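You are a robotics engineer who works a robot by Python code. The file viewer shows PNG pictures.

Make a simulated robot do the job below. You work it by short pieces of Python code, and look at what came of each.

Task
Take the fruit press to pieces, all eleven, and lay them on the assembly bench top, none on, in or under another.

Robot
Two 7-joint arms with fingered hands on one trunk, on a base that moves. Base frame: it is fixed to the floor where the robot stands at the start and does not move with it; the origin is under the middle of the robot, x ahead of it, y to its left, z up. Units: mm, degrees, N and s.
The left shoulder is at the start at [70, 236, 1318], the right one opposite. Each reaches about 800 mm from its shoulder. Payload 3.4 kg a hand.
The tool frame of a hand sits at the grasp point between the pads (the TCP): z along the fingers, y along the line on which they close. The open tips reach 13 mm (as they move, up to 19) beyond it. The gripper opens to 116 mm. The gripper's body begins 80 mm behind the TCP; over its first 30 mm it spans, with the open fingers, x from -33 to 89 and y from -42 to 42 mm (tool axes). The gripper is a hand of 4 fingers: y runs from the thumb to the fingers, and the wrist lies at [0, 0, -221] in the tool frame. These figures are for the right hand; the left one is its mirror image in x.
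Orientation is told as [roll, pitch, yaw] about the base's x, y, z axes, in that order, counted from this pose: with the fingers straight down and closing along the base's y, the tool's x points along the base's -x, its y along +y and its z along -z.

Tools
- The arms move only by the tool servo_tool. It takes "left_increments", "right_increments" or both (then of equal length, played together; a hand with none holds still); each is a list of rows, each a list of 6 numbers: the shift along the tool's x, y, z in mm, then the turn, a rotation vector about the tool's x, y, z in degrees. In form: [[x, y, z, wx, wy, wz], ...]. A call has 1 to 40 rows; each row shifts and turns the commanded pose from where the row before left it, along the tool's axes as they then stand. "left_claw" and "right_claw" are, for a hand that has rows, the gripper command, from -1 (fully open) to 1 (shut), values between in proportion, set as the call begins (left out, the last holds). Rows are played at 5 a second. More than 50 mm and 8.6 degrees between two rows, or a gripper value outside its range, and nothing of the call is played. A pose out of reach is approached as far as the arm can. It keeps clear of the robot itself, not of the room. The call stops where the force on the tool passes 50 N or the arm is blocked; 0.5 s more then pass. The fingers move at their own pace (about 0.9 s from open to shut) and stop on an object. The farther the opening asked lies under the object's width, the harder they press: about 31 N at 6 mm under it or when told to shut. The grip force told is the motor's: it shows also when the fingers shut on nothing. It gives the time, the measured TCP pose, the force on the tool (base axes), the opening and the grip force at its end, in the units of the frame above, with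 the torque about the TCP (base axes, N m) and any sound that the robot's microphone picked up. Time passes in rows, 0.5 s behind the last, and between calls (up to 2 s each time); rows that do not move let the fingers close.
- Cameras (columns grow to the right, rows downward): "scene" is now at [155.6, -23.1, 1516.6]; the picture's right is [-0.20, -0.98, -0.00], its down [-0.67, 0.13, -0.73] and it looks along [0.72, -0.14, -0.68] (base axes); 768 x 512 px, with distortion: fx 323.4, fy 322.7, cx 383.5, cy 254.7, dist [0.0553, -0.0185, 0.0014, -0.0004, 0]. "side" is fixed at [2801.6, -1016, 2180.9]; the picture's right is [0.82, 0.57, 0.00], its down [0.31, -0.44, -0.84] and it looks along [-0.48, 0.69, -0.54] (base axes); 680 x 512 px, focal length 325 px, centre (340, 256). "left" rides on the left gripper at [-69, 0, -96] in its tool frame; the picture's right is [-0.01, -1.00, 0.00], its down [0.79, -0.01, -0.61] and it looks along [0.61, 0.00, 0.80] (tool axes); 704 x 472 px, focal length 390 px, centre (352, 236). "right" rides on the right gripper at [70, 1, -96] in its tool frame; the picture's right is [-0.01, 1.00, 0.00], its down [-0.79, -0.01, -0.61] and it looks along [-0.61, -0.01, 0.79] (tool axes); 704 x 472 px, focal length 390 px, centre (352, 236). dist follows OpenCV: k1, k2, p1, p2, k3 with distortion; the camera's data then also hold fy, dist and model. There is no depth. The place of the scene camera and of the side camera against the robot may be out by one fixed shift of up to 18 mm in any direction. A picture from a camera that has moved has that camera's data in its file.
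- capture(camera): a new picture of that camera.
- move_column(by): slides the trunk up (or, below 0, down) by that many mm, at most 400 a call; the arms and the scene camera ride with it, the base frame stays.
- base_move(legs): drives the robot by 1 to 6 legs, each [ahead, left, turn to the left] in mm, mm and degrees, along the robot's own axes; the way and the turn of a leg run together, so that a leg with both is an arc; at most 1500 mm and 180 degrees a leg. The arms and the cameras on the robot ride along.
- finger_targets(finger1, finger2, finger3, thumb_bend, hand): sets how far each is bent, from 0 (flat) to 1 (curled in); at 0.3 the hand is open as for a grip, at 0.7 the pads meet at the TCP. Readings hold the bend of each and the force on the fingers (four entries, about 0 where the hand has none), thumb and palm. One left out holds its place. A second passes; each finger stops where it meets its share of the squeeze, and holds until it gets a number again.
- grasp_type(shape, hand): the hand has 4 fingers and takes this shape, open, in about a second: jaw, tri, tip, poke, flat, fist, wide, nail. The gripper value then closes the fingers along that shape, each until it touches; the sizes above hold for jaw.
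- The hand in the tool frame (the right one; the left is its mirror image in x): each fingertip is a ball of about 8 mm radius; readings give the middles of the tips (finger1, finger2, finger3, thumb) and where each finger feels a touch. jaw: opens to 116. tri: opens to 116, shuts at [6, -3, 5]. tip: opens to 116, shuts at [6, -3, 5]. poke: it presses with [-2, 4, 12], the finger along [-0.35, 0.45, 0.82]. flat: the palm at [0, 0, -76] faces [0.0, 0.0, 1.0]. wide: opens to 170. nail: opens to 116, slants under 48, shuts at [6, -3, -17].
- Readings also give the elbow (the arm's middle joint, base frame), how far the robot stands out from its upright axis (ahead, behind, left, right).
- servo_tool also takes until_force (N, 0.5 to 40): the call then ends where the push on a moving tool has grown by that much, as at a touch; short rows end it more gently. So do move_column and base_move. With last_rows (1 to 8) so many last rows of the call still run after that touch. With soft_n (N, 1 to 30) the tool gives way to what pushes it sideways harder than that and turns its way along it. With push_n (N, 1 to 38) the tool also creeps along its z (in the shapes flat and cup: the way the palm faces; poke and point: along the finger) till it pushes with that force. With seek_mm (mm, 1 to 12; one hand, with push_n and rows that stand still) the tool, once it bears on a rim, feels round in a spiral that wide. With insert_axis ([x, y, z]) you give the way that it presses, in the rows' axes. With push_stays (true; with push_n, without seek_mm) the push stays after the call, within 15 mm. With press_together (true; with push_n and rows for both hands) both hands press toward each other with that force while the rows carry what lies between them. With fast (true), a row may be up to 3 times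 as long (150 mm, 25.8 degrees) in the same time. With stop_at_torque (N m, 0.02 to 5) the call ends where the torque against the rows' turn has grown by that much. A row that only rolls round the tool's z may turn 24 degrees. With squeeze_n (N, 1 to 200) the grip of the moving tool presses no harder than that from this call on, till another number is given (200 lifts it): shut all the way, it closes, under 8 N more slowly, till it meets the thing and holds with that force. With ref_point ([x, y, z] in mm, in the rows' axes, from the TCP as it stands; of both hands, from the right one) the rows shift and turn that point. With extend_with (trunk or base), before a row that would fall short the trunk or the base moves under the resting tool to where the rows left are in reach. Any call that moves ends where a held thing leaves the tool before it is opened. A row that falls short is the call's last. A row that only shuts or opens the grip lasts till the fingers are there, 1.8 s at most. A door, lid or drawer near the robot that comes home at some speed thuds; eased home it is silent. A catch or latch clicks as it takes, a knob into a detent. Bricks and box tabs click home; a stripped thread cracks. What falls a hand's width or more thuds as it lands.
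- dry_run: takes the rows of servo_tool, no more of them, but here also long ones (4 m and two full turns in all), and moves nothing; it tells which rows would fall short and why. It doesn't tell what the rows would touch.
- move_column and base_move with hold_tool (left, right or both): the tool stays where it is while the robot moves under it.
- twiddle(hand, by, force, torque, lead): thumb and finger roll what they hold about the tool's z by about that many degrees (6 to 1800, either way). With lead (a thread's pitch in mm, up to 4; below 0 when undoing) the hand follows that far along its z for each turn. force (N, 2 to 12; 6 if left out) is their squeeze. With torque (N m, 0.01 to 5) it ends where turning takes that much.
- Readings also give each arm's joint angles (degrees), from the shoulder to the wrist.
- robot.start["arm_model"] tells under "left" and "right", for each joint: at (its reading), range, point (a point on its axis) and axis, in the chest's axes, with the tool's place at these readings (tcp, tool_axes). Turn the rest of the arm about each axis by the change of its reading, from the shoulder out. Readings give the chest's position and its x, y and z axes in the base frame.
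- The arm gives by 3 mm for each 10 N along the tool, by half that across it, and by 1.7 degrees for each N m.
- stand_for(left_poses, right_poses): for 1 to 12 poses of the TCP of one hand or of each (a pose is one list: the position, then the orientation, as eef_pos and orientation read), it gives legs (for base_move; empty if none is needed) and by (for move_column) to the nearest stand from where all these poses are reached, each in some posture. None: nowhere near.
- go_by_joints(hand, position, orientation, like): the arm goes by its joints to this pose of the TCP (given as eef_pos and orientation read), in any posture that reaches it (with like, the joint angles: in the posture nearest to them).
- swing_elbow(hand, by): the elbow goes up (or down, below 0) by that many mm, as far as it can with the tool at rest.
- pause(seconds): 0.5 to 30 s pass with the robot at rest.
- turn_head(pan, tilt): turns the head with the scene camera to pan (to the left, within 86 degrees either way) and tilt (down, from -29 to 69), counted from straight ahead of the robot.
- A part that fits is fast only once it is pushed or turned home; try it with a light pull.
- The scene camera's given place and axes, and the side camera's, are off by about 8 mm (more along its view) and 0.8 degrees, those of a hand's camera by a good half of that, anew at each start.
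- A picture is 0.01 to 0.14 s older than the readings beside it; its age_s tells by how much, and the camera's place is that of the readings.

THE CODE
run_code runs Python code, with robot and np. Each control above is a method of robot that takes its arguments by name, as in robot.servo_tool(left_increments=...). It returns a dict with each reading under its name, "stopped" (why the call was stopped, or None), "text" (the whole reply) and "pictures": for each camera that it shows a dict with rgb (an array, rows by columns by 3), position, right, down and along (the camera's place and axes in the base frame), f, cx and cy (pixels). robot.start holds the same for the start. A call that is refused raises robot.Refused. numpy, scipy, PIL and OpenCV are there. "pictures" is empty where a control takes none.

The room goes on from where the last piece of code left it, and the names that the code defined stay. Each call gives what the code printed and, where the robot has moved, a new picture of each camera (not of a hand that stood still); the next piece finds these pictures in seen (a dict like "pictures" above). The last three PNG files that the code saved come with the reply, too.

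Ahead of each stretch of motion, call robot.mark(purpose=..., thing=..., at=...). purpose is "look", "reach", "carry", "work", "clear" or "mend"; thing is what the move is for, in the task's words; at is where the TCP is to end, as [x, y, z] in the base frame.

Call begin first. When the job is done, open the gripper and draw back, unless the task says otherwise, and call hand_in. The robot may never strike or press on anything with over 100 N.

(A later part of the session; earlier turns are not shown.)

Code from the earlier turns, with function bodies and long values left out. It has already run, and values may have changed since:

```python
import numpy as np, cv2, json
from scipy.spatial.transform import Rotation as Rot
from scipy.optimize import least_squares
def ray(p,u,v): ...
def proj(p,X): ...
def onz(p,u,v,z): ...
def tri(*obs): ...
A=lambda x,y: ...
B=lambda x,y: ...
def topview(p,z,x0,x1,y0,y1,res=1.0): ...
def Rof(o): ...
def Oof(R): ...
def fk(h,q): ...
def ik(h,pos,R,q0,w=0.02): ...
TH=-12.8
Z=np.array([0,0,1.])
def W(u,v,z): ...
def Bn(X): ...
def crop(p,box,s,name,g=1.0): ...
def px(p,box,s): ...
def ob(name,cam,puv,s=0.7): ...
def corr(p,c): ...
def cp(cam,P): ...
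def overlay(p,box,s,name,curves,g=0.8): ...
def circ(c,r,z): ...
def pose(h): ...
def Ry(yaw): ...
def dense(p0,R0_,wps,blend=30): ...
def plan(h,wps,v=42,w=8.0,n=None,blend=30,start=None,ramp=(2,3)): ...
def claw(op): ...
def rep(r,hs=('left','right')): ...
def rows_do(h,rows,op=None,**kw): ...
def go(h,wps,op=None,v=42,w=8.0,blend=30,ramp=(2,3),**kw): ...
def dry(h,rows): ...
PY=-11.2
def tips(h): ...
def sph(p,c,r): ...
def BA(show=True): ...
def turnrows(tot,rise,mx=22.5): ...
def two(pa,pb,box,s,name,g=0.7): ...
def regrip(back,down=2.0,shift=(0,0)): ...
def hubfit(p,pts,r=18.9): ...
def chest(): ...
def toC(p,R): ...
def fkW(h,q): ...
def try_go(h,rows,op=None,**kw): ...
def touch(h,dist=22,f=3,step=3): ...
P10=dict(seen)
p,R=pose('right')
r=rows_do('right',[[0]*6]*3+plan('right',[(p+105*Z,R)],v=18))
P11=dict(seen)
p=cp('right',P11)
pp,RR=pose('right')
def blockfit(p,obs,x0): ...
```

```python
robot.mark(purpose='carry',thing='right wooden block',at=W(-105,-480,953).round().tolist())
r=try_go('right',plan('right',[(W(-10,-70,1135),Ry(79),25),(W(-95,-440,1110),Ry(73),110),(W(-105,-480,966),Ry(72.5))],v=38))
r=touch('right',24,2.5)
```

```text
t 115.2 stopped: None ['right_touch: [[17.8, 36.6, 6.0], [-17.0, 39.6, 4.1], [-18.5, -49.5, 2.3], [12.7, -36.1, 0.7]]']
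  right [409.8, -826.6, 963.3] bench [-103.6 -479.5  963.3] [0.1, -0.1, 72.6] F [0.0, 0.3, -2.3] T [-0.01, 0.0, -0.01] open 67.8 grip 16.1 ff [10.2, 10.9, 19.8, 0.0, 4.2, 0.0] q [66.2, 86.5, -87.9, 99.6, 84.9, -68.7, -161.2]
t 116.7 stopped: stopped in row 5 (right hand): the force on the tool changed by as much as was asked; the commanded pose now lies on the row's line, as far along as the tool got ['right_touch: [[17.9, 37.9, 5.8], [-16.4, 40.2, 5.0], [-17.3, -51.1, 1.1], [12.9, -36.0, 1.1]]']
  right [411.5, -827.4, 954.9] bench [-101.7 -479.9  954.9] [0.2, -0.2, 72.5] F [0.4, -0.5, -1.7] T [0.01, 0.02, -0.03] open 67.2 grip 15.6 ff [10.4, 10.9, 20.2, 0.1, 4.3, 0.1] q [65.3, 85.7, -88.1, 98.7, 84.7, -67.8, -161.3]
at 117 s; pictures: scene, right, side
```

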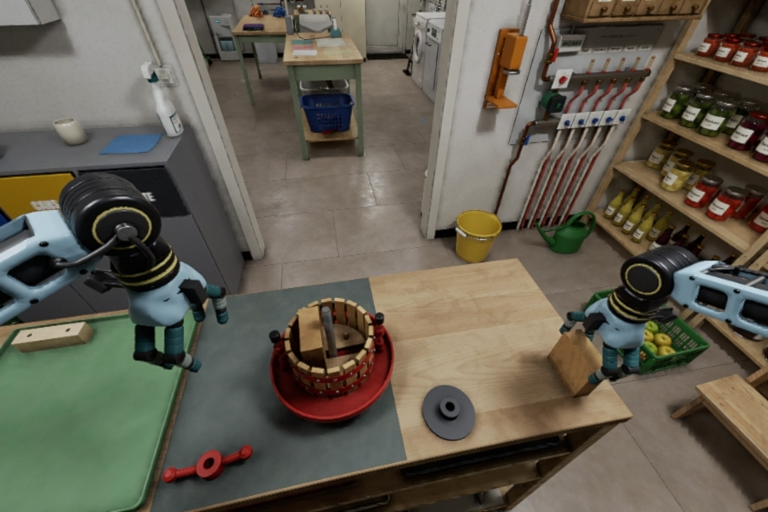

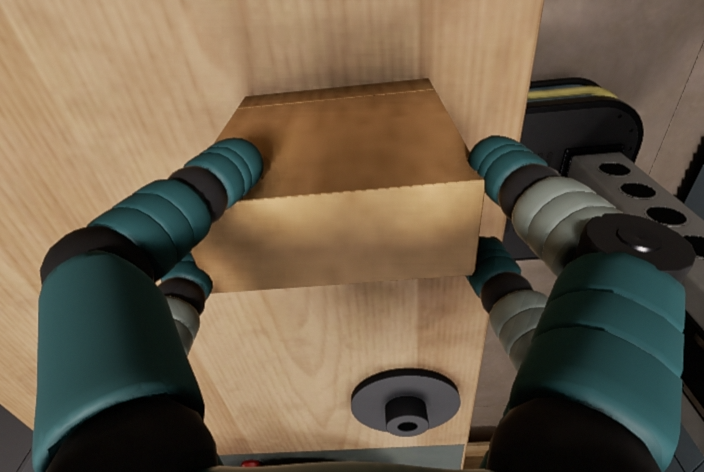

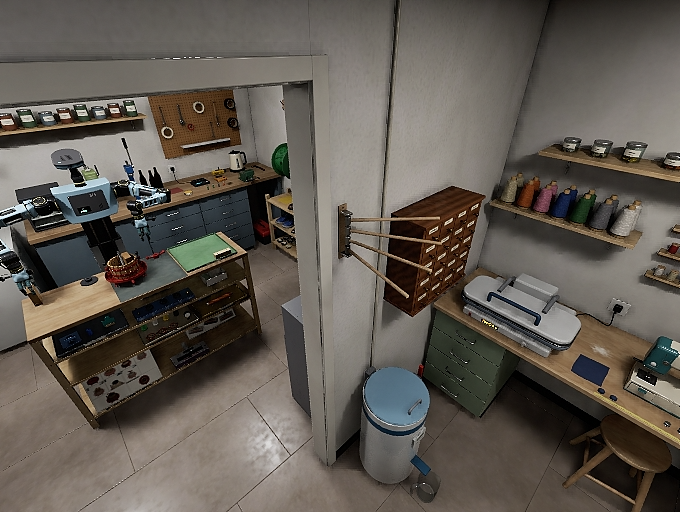

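```python
robot.mark(purpose='clear',thing='right wooden block',at=W(-102,-480,1010).round().tolist())
def tiltR(yaw,ang):  # tilt about the tool's y
    return Ry(yaw)@Rot.from_euler('y',ang,degrees=True).as_matrix()
Rg=tiltR(PY+90,-50);print('fingers along',Rg[:,2].round(2).tolist(),'x',Rg[:,0].round(2).tolist())
PINR=np.array([597.8,-474.5,1010.5])
Tg=PINR-Rg@np.array([-19,0,4.5]);print(Bn(Tg))
p,R=pose('right')
r=rows_do('right',[[0]*6]*3+plan('right',[(p+48*Z,R)],v=25,ramp=(2,0)),op=116)
rows=plan('right',[(W(-70,-380,1050),tiltR(76,-15),60),(Tg-42*Rg[:,2],Rg)],ramp=(1,3))
print(len(rows),robot.dry_run(right_increments=rows)['text'])
```

```text
fingers along [0.15, 0.75, -0.64] x [-0.12, -0.63, -0.77]
[   2.2 -110.1  998.8]
t 119.0 stopped: None []
  right [409.1, -826.1, 1003.1] bench [-104.3 -479.1 1003.1] [0.0, -0.1, 72.6] F [0.4, -0.3, -0.3] T [-0.03, -0.02, 0.0] open 115.3 grip 0.0 ff [0.1, 0.1, 0.0, 0.0, 0.0, 0.0] q [68.4, 89.3, -83.8, 102.7, 86.4, -74.9, -161.4]
11 every row is in reach
right fingertips at the last pose, as now bent (base frame): [[524.0, -517.0, 1009.0], [528.0, -494.0, 1039.0], [658.0, -519.0, 1039.0], [653.0, -543.0, 1011.0]]
at 119 s; pictures: scene, right, side
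```

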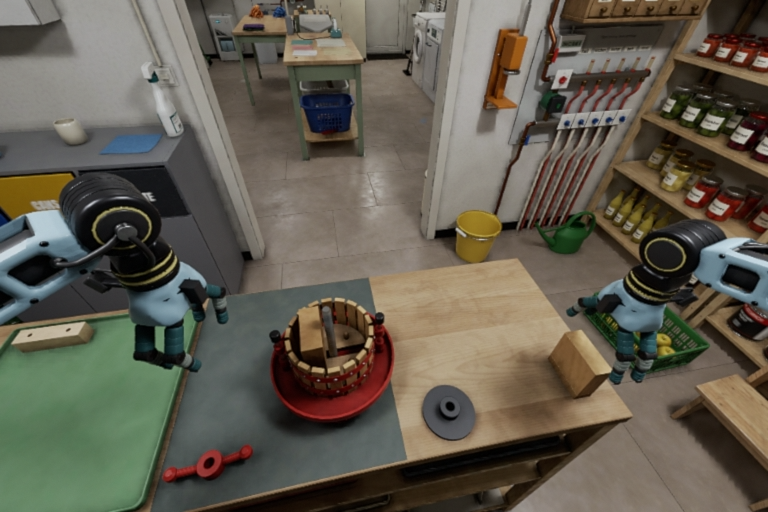

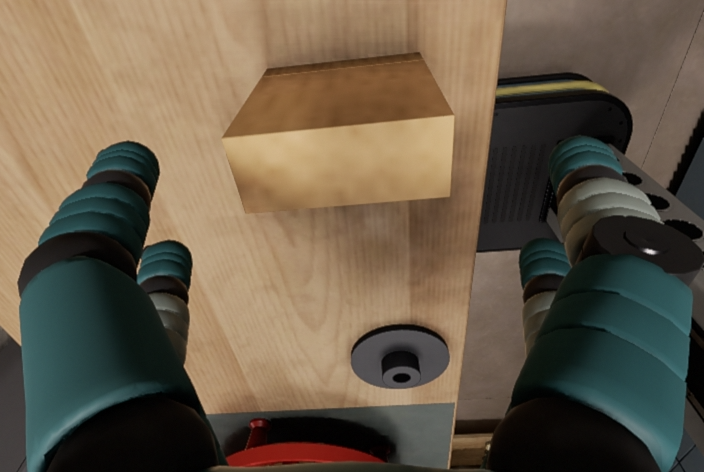

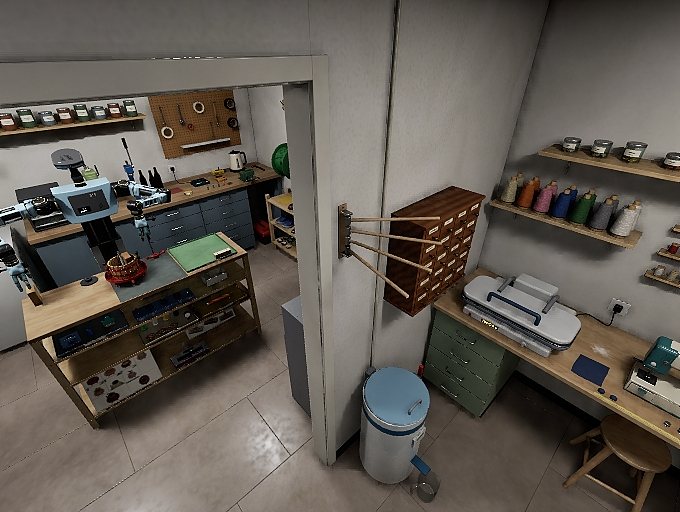

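```python
robot.mark(purpose='reach',thing='right basket pin',at=Tg.round().tolist())
r=rows_do('right',rows,op=48)
P12=dict(seen)
```

```text
t 122.6 stopped: None []
  right [588.7, -521.1, 1025.0] bench [   3.2 -141.9 1025. ] [-0.4, -50.2, 78.8] F [-0.3, 0.0, 0.1] T [0.05, 0.03, 0.04] open 48.6 grip 0.0 ff [0.0, 0.0, 0.0, 0.0, 0.0, 0.0] q [61.3, 52.9, -76.2, 86.2, 123.1, -58.9, -167.4]
at 123 s; pictures: scene, right, side
```

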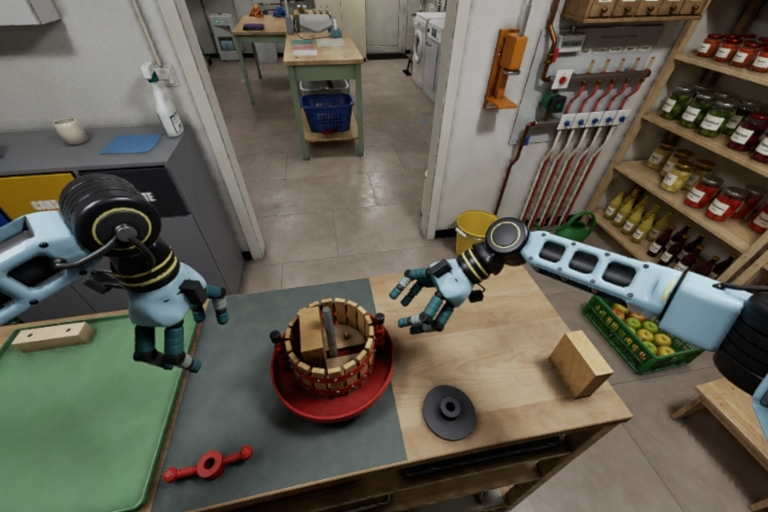

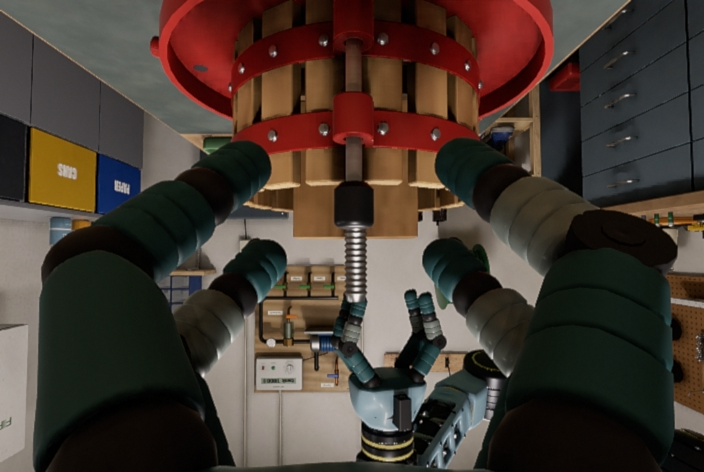

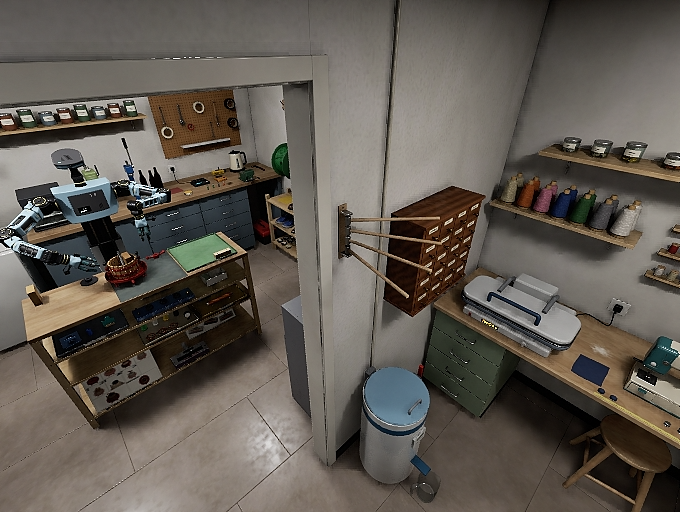

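```python
p=cp('right',P12)
def onplane(p,u,v,P,n):
    o,d=ray(p,u,v);return o+d*((np.array(P)-o)@n)/(d@n)
VP=np.array([-np.sin(np.radians(PY)),np.cos(np.radians(PY)),0]);UP=np.array([VP[1],-VP[0],0])
for n,(u,v),off in (('head top',(354,226),0),('head bot',(354,182),-7),('head L',(334,205),0),('head R',(374,205),0),('k top',(354,133),-9),('k bot',(354,92),-9),('k2 top',(354,33),-9),('shaftL',(346,160),0),('shaftR',(362,160),0),('spindle top',(355,301),94.5)):
    print(n,onplane(p,u,v,PINR+off*VP,VP))
crop(P12['right'],(220,0,490,310),3.6,'a.png',0.6)
```

```text
head top [ 527.4 -460.6  475.4]
head bot [ 524.7 -467.2  312.7]
head L [ 570.  -469.   390.9]
head R [ 485.3 -452.2  406.9]
k top [ 523.1 -468.9   35.2]
k bot [ 521.7 -468.6 -335.4]
k2 top [  517.9  -467.8 -1416.5]
shaftL [ 546.8 -464.4  182.1]
shaftR [ 506.2 -456.4  192.1]
spindle top [ 555.2 -369.7  588.1]
at 123 s; pictures: a.png
```

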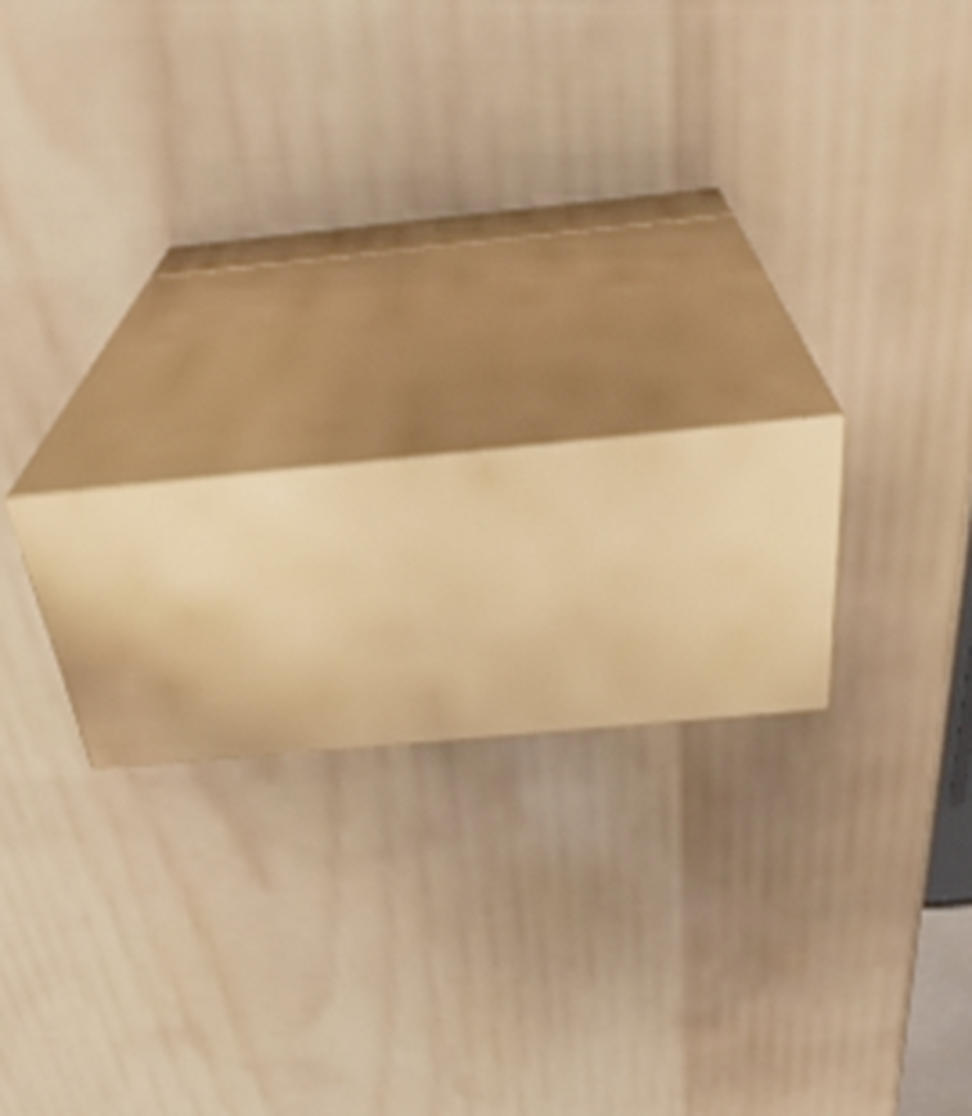

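```python
P12=dict(seen);p=cp('right',P12)
for n,(u,v),off in (('head top',(354,226),0),('head bot',(354,182),-7),('head L',(334,205),0),('head R',(374,205),0),('k top',(354,133),-9),('k bot',(354,92),-9),('k2 top',(354,33),-9),('shaftL',(346,160),0),('shaftR',(362,160),0),('spindle top',(355,301),94.5)):
    print(n,onplane(p,u,v,PINR+off*VP,VP))
crop(P12['right'],(220,0,490,310),3.6,'a.png',0.6)
```

```text
head top [ 599.3 -474.8 1020.6]
head bot [ 597.8 -481.6 1002.3]
head L [ 607.9 -476.5 1011.2]
head R [ 590.6 -473.1 1011.3]
k top [ 597.2 -483.6  981.8]
k bot [ 597.1 -483.5  964.2]
k2 top [ 596.9 -483.5  938.6]
shaftL [ 602.6 -475.4  991.1]
shaftR [ 595.6 -474.1  991.2]
spindle top [ 618.1 -382.2 1065. ]
at 123 s; pictures: a.png
```

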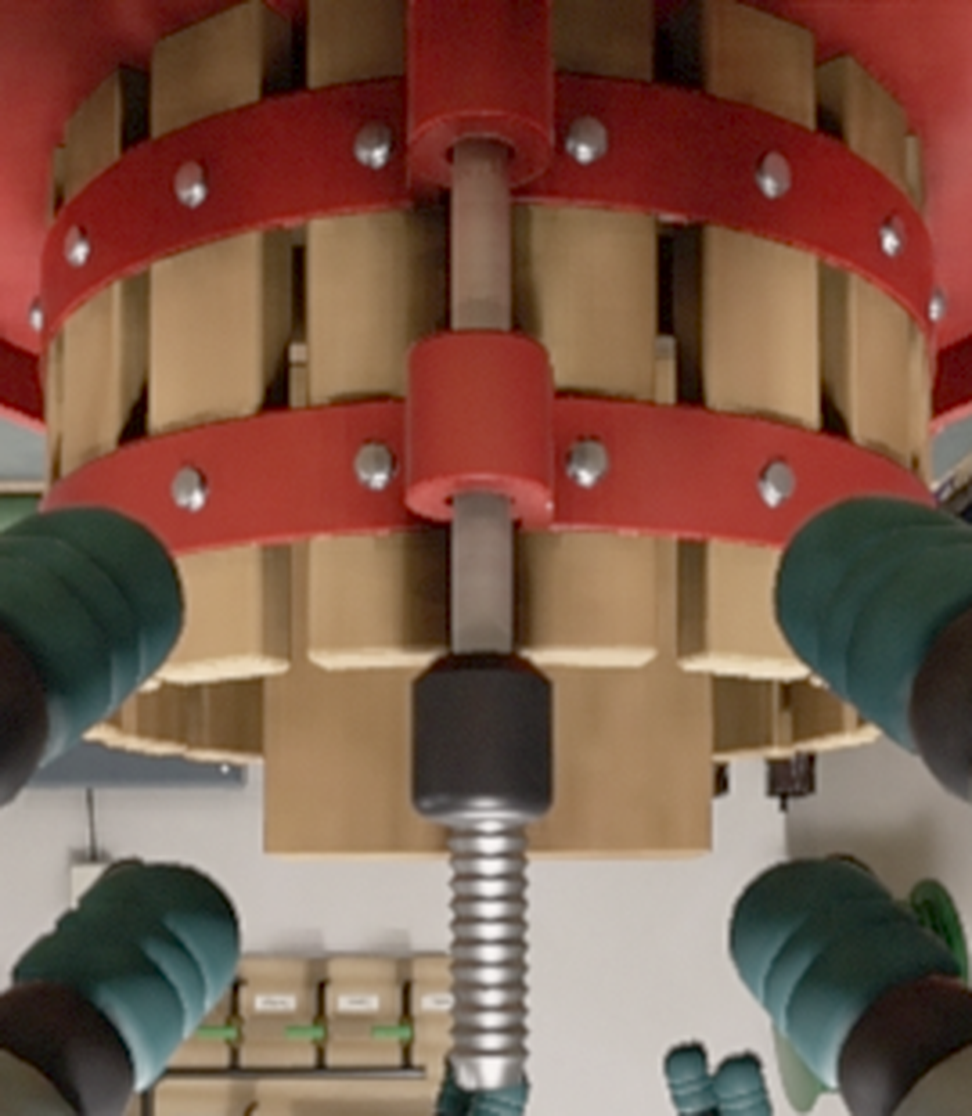

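```python
PINR=np.array([598.9,-474.7,1010.8])
Tg=PINR-Rg@np.array([-19,0,4.0])
r=try_go('right',plan('right',[(Tg,Rg)],v=16),op=40)
r=rows_do('right',[[0]*6],op=0,squeeze_n=20)
print(r['right_fingertips'])
```

```text
t 124.1 stopped: None []
  right [597.1, -491.7, 1000.9] bench [   4.9 -111.4 1000.9] [0.2, -49.7, 79.1] F [-0.2, -0.7, -0.5] T [0.01, -0.01, 0.01] open 39.1 grip 0.0 ff [0.1, 0.1, 0.0, 0.0, 0.0, 0.1] q [59.8, 47.3, -77.3, 83.5, 120.2, -56.4, -166.4]
t 126.2 stopped: None ['right_touch: [-, [-19.2, 9.4, 4.8], [-18.7, -7.8, 4.9], -]']
  right [597.0, -491.8, 1000.8] bench [   4.8 -111.5 1000.8] [0.2, -49.7, 79.1] F [0.0, -0.3, -1.3] T [-0.02, 0.0, 0.0] open 3.8 grip 20.2 ff [0.0, 17.2, 17.2, 0.1, 0.1, 0.0] q [59.8, 47.4, -77.3, 83.6, 120.2, -56.3, -166.4]
[[19.1, 6.1, 3.5], [-18.5, 14.3, 3.9], [-18.8, -13.4, 4.0], [18.4, -2.7, 3.1]]
at 126 s; pictures: scene, right, side
```

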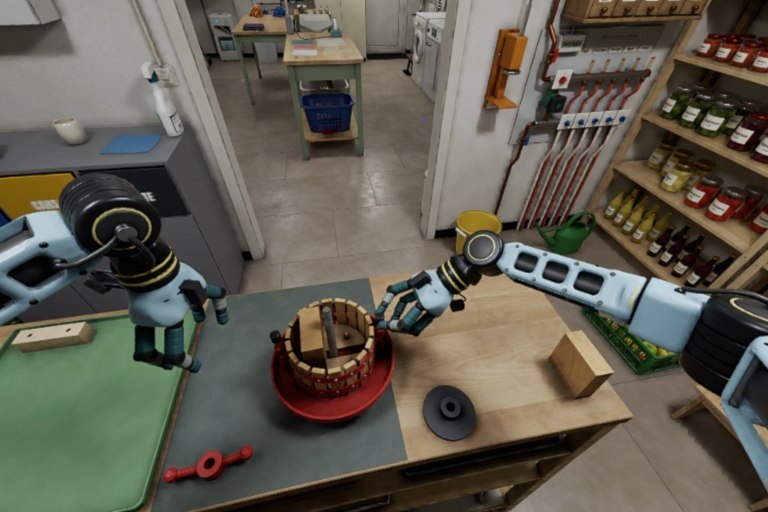

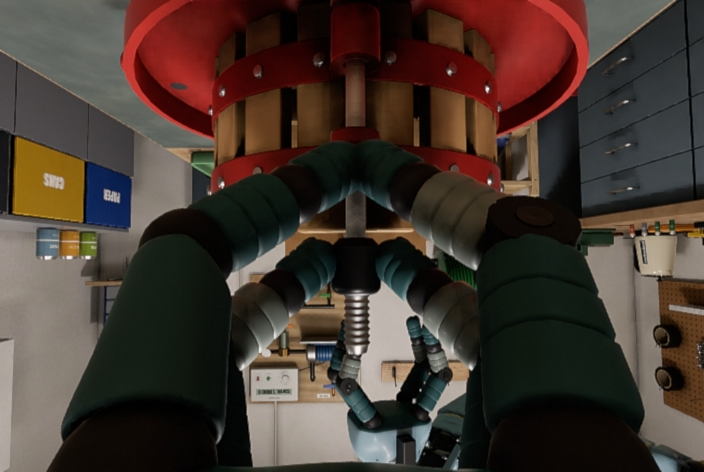

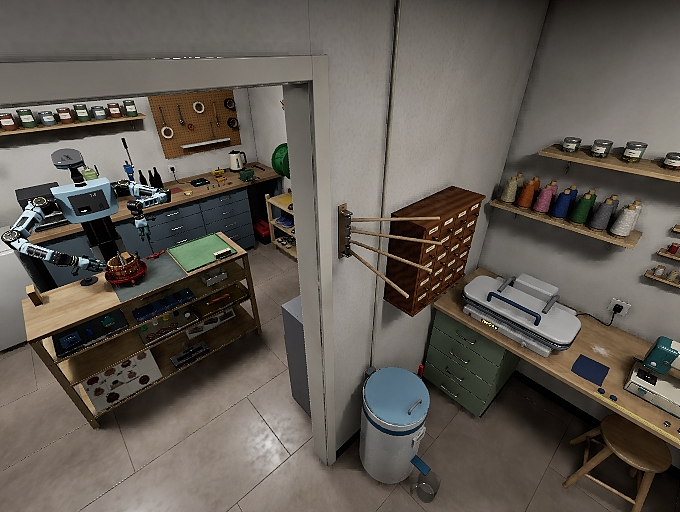

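```python
robot.mark(purpose='work',thing='right basket pin',at=(Tg+100*Z).round().tolist())
def vert(h,d,step):
    p,R=pose(h);n=int(np.ceil(abs(d)/step));return [np.r_[R.T@Z*d/n,0,0,0].round(3).tolist()]*n
print(robot.dry_run(right_increments=vert('right',102,10))['text'])
r=try_go('right',vert('right',25,5),until_force=12)
if r['stopped'] is None and r['right_wrist_force'][2]>-5:
    p,R=pose('right')
    r=try_go('right',plan('right',[(p+78*Z,R)],v=14))
print(r['right_fingertips'])
```

```text
every row is in reach
right fingertips at the last pose, as now bent (base frame): [[590.0, -499.0, 1086.0], [587.0, -473.0, 1115.0], [613.0, -478.0, 1115.0], [599.0, -501.0, 1088.0]]
t 127.7 stopped: None ['right_touch: [-, [-18.5, 8.7, 6.0], [-18.7, -7.8, 5.0], -]']
  right [598.3, -492.0, 1026.1] bench [   6.1 -111.4 1026.1] [0.1, -49.7, 79.1] F [-0.1, 0.2, 0.3] T [0.01, 0.01, 0.02] open 3.8 grip 19.8 ff [0.1, 17.4, 17.6, 0.0, 0.0, 0.1] q [63.2, 49.1, -78.0, 86.4, 120.9, -57.2, -163.4]
t 129.6 stopped: None ['right_touch: [-, [-19.6, 9.3, 5.6], [-19.3, -7.5, 5.1], -]']
  right [597.5, -489.2, 1103.3] bench [   4.7 -108.9 1103.3] [0.2, -49.7, 79.1] F [-0.3, 0.2, -0.1] T [-0.04, 0.03, 0.01] open 3.8 grip 20.1 ff [0.0, 17.4, 17.5, 0.1, 0.0, 0.0] q [70.3, 51.8, -75.6, 92.1, 121.4, -62.0, -154.6]
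[[19.1, 6.1, 3.5], [-18.5, 14.3, 3.9], [-18.8, -13.4, 4.0], [18.4, -2.7, 3.1]]
at 130 s; pictures: scene, right, side
```

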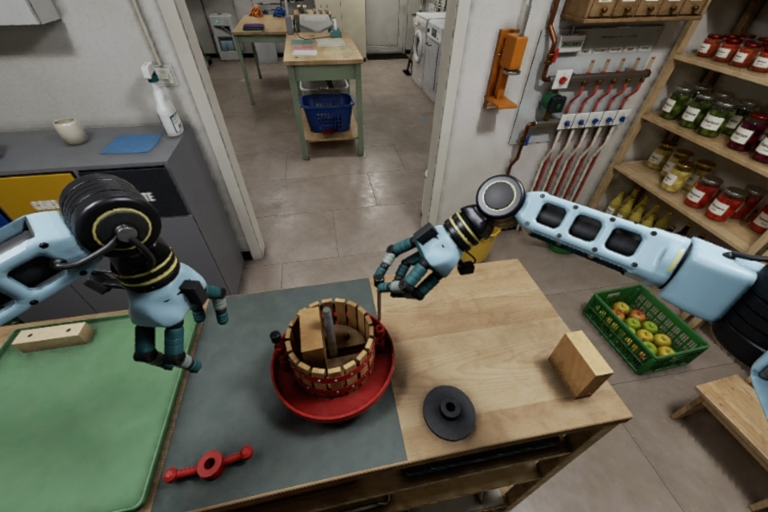

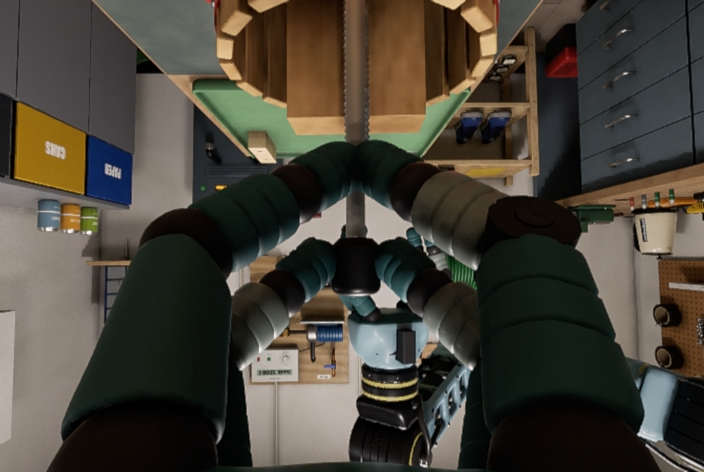

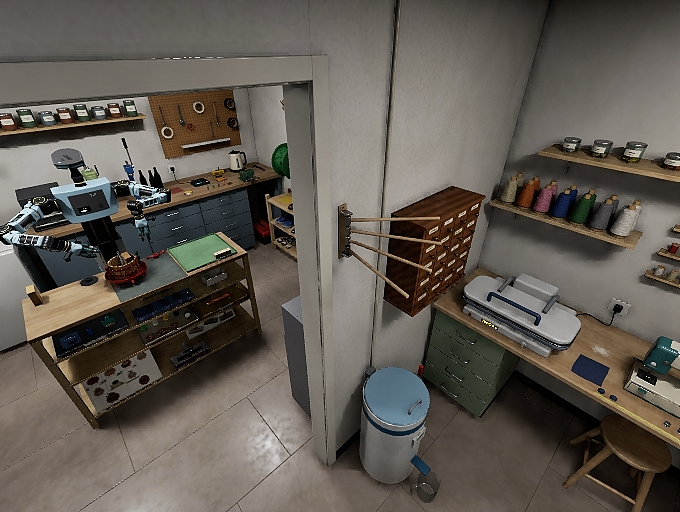

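```python
P13=dict(seen);p=cp('scene',P13)
pp,RR=pose('right');hd=pp+RR@np.array([-19,0,4.0]);print(hd)
overlay(p,(340,250,430,370),9,'a.png',[[hd-k*Z] for k in(0,80,100,120,140)]+[[np.r_[PINR[:2],982]]],0.6)
crop(P13['scene'],(340,250,430,370),9,'b.png',0.6)
```

```text
[ 600.4 -474.1 1115.2]
at 130 s; pictures: a.png, b.png
```

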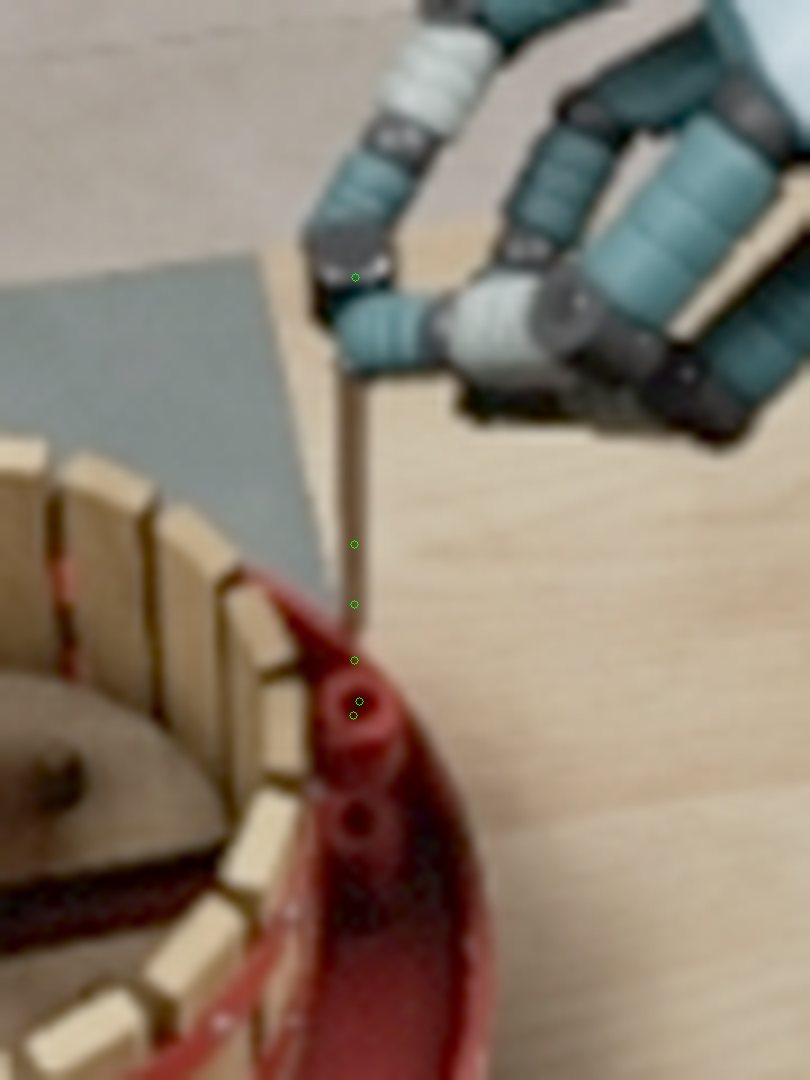

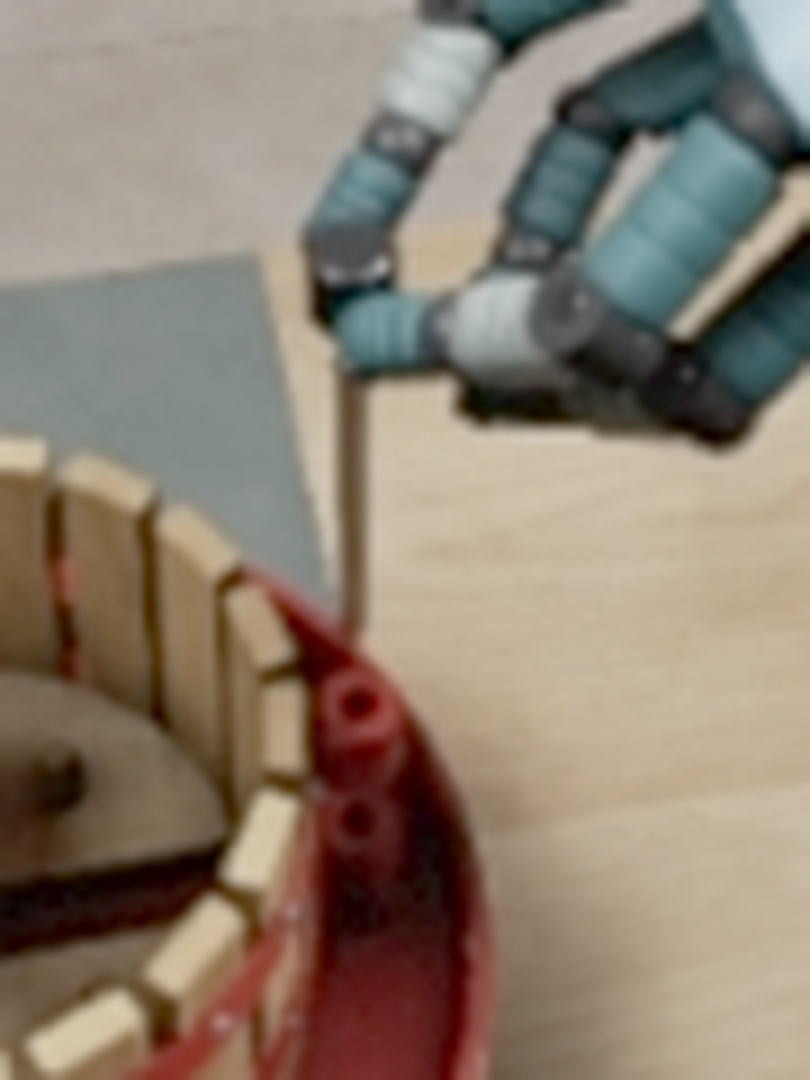

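```python
Rp=tiltR(72,36)
Hd=W(-50,-295,860.5+8.5)
Tp=Hd-Rp@np.array([-19,0,4.0])
robot.mark(purpose='carry',thing='right basket pin',at=Tp.round().tolist())
print('pin dir',(Rp@Rg.T@(-Z)).round(2).tolist(),Bn(Tp))
rows=plan('right',[(W(-20,-235,1095),tiltR(76,-22),70),(Tp+110*Z,tiltR(72,28),60),(Tp+14*Z,Rp)])
print(len(rows))
r=try_go('right',rows)
print(r['right_fingertips'])
```

```text
pin dir [-0.31, -0.95, -0.07] [ -51.2 -308.   883.4]
15
t 133.1 stopped: None ['right_touch: [-, [-18.4, 9.4, 5.0], [-18.6, -8.4, 5.2], -]']
  right [497.4, -673.5, 895.4] bench [ -52.  -310.8  895.4] [0.3, 36.0, 72.3] F [1.0, 0.2, -0.2] T [-0.01, 0.0, -0.01] open 3.8 grip 19.9 ff [0.0, 17.3, 17.3, 0.1, 0.0, 0.0] q [71.5, 36.0, -108.3, 87.0, 59.1, -93.5, -113.5]
[[19.1, 6.1, 3.5], [-18.5, 14.3, 3.9], [-18.8, -13.4, 4.0], [18.4, -2.7, 3.1]]
at 133 s; pictures: scene, right, side
```

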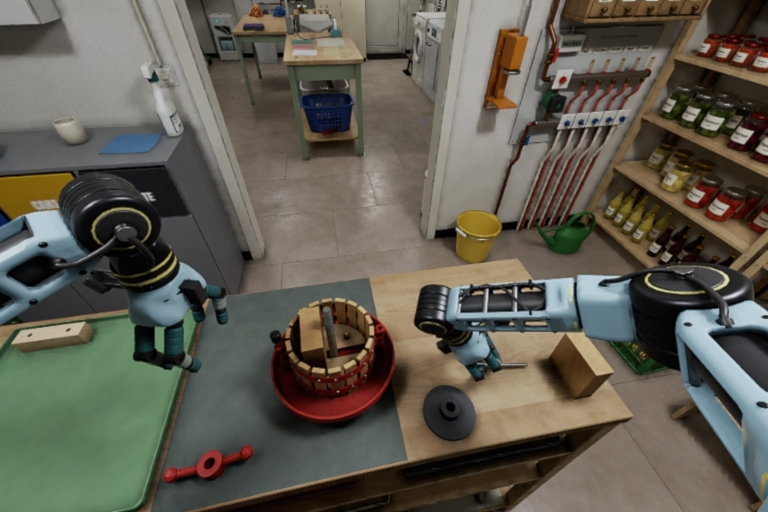

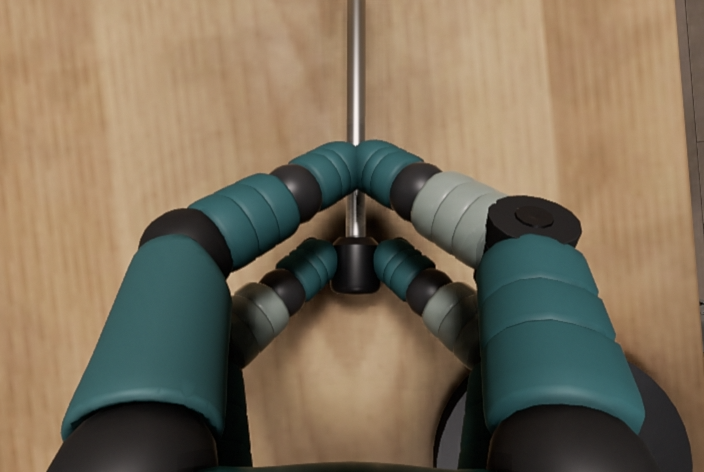

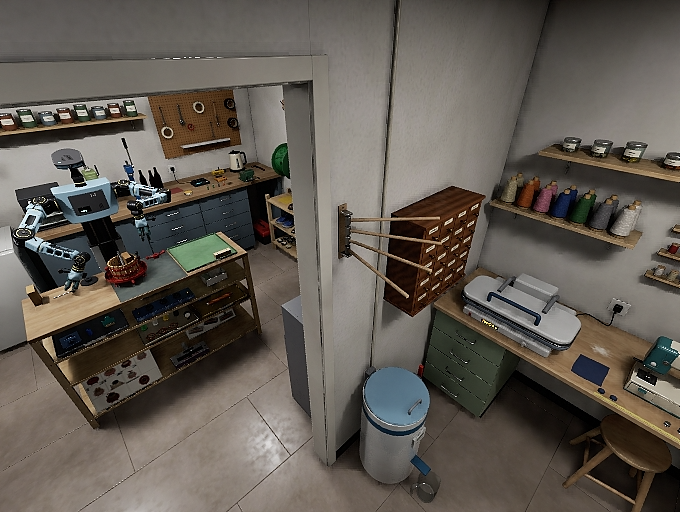

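```python
r=touch('right',20,3,step=2.5)
if r['stopped']:
    robot.mark(purpose='clear',thing='right basket pin',at=(Tp+40*Z).round().tolist())
    r=rows_do('right',[[0]*6]*2+vert('right',3,1.5),op=30)
```

```text
t 135.0 stopped: stopped in row 7 (right hand): the force on the tool changed by as much as was asked; the commanded pose now lies on the row's line, as far along as the tool got ['right_touch: [-, [-18.8, 8.1, 4.8], [-18.6, -7.7, 4.6], -]']
  right [498.1, -672.6, 885.8] bench [ -51.6 -309.7  885.8] [0.2, 35.9, 72.2] F [-0.5, 1.0, 0.9] T [-0.02, 0.01, 0.01] open 3.8 grip 19.8 ff [0.0, 18.3, 18.1, 0.0, 0.0, 0.0] q [70.4, 35.0, -108.4, 85.3, 58.6, -92.4, -113.6]
t 136.9 stopped: None []
  right [499.4, -672.6, 888.0] bench [ -50.3 -309.4  888. ] [0.2, 35.9, 72.2] F [-0.4, 0.1, 0.1] T [0.03, 0.04, -0.01] open 29.3 grip 0.2 ff [0.0, 0.0, 0.0, 0.1, 0.1, 0.0] q [70.6, 35.0, -108.3, 85.4, 58.7, -92.7, -113.7]
at 137 s; pictures: scene, right, side
```

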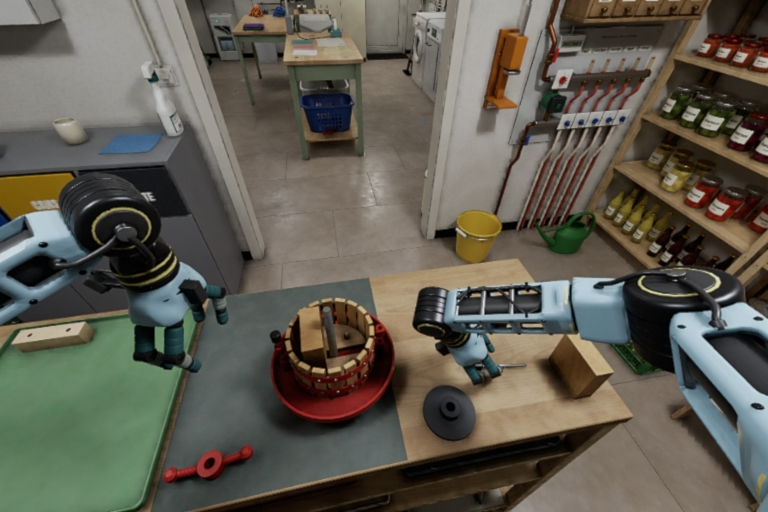

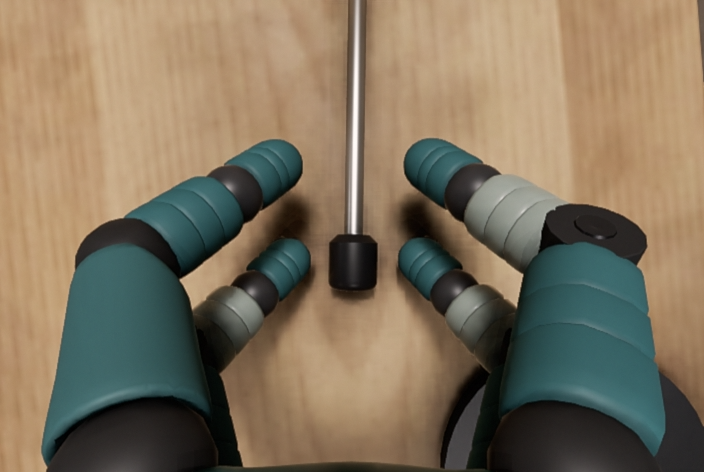

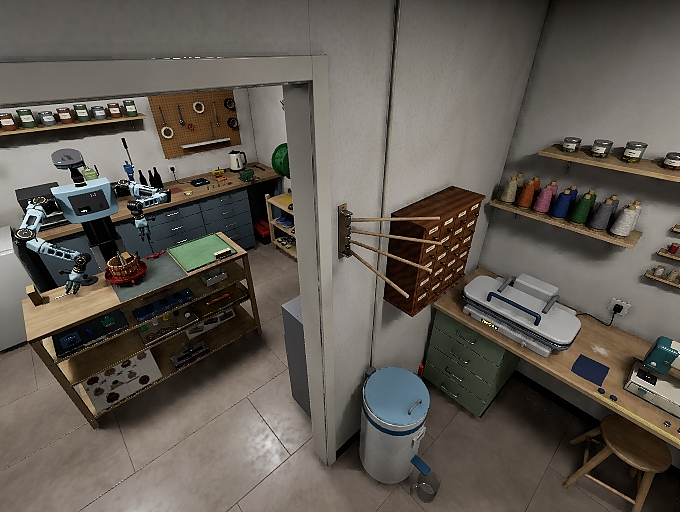

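```python
p,R=pose('right')
robot.mark(purpose='clear',thing='right basket pin',at=W(-75,-235,1070).round().tolist())
r=try_go('right',plan('right',[(p+45*Z,R,25),(W(-75,-235,1070),Ry(PY+90))]),op=40)
BL=np.array([622.7,-351.0,0])
Rl=Ry(79.2);Tl=BL+1018*Z-Rl@np.array([19,0,0])
robot.mark(purpose='reach',thing='left wooden block',at=Tl.round().tolist())
r=try_go('left',plan('left',[(Tl+52*Z,Rl)]),op=112)
```

```text
t 139.0 stopped: None []
  right [491.9, -595.7, 1071.5] bench [ -74.6 -236.1 1071.5] [-0.2, -0.1, 78.8] F [0.5, 0.5, 0.0] T [0.01, 0.01, 0.01] open 39.4 grip 0.0 ff [0.1, 0.1, 0.0, 0.0, 0.1, 0.0] q [83.8, 60.7, -87.3, 117.2, 85.8, -88.7, -124.9]
t 140.7 stopped: None []
  left [626.1, -334.8, 1068.8] bench [  -1.6   48.  1068.8] [0.0, -0.2, 79.0] F [-0.4, 0.3, -0.3] T [0.01, 0.0, 0.01] open 113.0 grip 0.1 ff [0.0, 0.0, 0.0, 0.0, 0.1, 0.0] q [73.0, 21.4, -72.2, 86.5, -106.9, 100.3, 62.8]
at 141 s; pictures: scene, right, left, side
```

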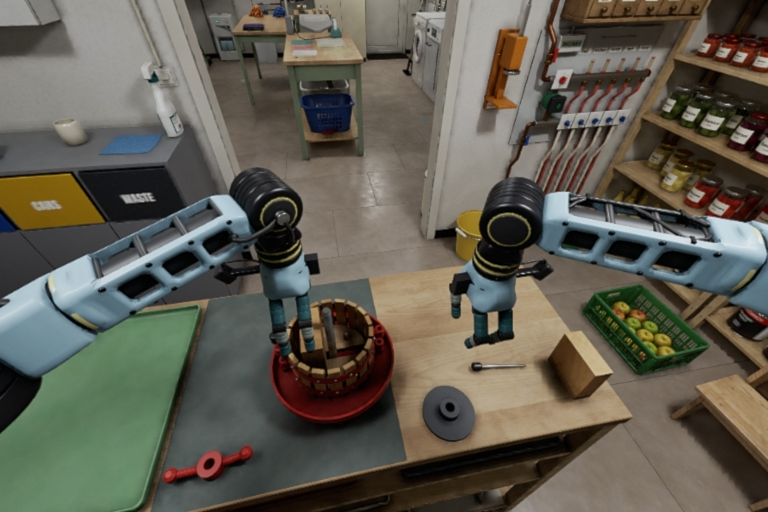

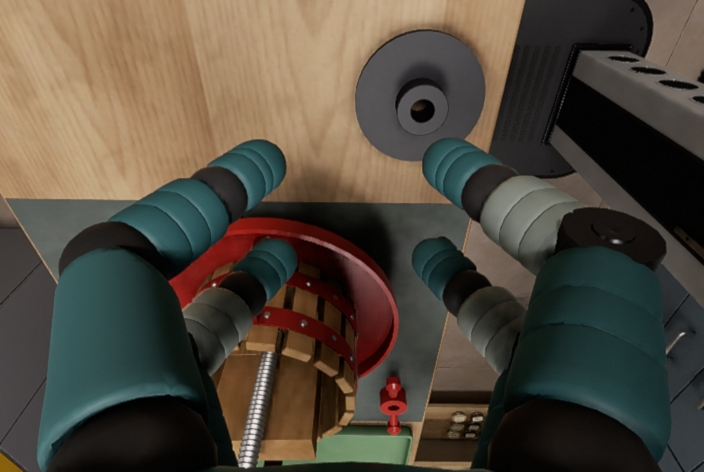

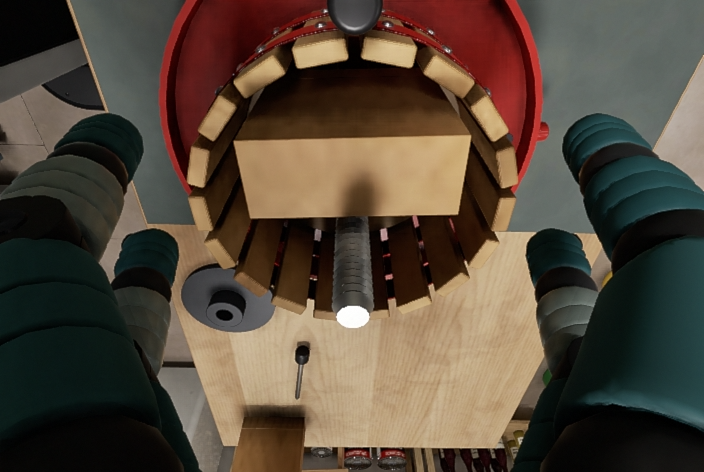

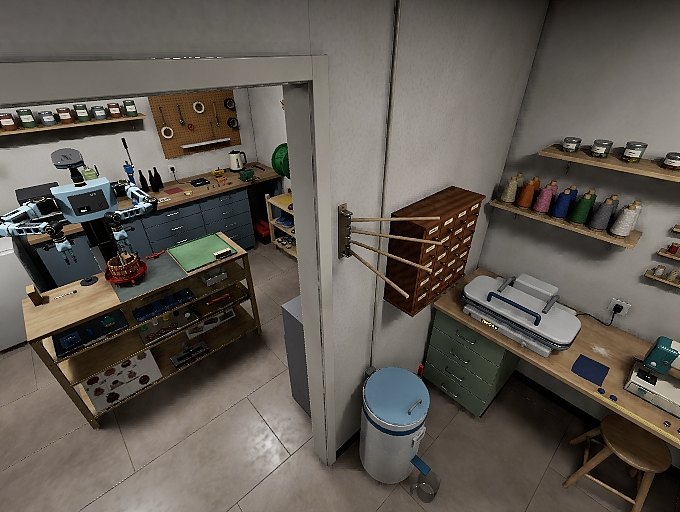

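```python
P14=dict(seen);p=cp('left',P14)
Lb=[onz(p,u,v,1021.5) for u,v in((235,140),(470.5,135),(458,215),(250,218.5))]
print([Bn(x) for x in Lb],np.mean(Lb,0),Bn(onz(p,352.5,316,1064.4)),'pin',onz(p,354,10,1020))
BL=np.mean(Lb,0)*[1,1,0]
Tl=BL+1017.5*Z-Rl@np.array([19,0,0])
r=try_go('left',plan('left',[(Tl,Rl)],v=20),op=104)
r=rows_do('left',[[0]*6],op=0,squeeze_n=20)
print(r['left_fingertips'])
```

```text
[array([ -46.8,   48.5, 1021.5]), array([  41.6,   53.9, 1021.5]), array([  44.3,   17.8, 1021.5]), array([ -45.5,   12.6, 1021.5])] [ 622.8 -349.3 1021.5] [  -0.6    0.4 1064.4] pin [ 634.  -290.7 1020. ]
t 142.0 stopped: None []
  left [627.2, -330.6, 1019.4] bench [  -1.4   52.4 1019.4] [0.2, 0.2, 79.0] F [0.1, -0.1, 0.0] T [0.0, 0.0, -0.01] open 105.8 grip 0.0 ff [0.1, 0.0, 0.0, 0.0, 0.0, 0.0] q [68.5, 22.2, -75.0, 85.4, -110.3, 94.4, 61.4]
t 147.2 stopped: None ['left_touch: [-, [17.5, 44.9, 5.1], [18.9, -45.9, 3.9], -]']
  left [627.7, -330.8, 1018.9] bench [  -0.9   52.3 1018.9] [0.1, 0.2, 79.0] F [-0.5, -0.1, -0.6] T [0.05, 0.01, 0.0] open 24.8 grip 20.3 ff [0.1, 17.0, 16.8, 0.0, 0.1, 0.0] q [68.5, 22.2, -75.0, 85.2, -110.3, 94.3, 61.3]
[[-19.8, 7.0, 4.9], [19.5, 50.1, 5.3], [19.1, -50.5, 4.5], [-18.7, -3.2, 3.1]]
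at 147 s; pictures: scene, left, side
```

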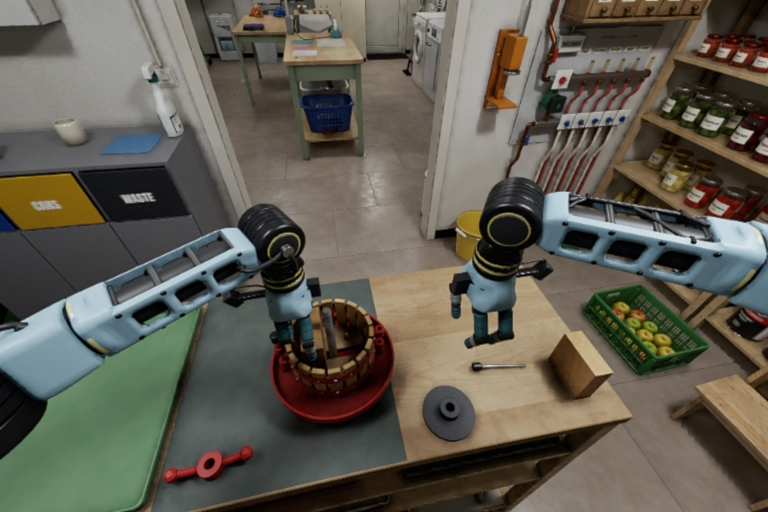

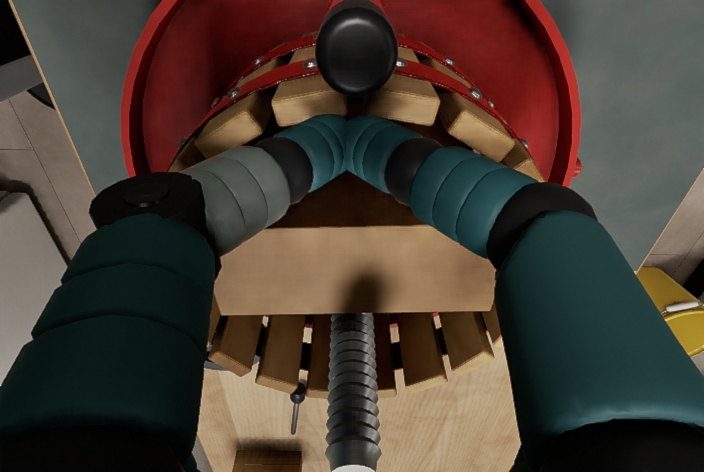

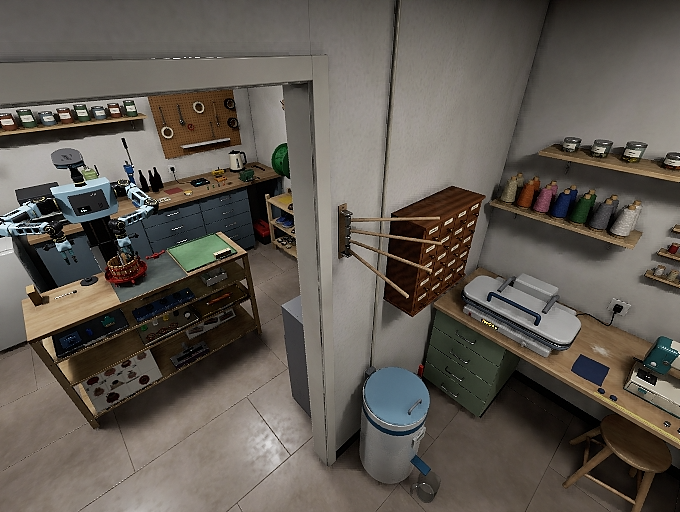

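```python
Rq=Ry(TH+180);Tq=W(100,240,955)-Rq@np.array([19,0,0])
robot.mark(purpose='carry',thing='left wooden block',at=Tq.round().tolist())
p,R=pose('left')
r=try_go('left',plan('left',[(p+112*Z,R)],v=20))
print(r['left_fingertips'],Bn(Tq))
```

```text
t 149.3 stopped: None ['left_touch: [-, [18.0, 45.3, 4.7], [18.8, -45.0, 4.3], -]']
  left [626.0, -329.1, 1130.3] bench [  -2.9   53.6 1130.3] [0.1, 0.2, 79.0] F [0.5, 0.1, -2.0] T [0.04, -0.01, 0.0] open 24.8 grip 20.6 ff [0.0, 17.2, 17.3, 0.0, 0.0, 0.0] q [84.5, 23.3, -75.8, 87.2, -95.7, 101.6, 64.4]
[[-19.8, 7.0, 4.9], [18.8, 49.6, 6.1], [19.1, -50.5, 4.5], [-18.7, -3.2, 3.1]] [ 81. 240. 955.]
at 149 s; pictures: scene, left, side
```

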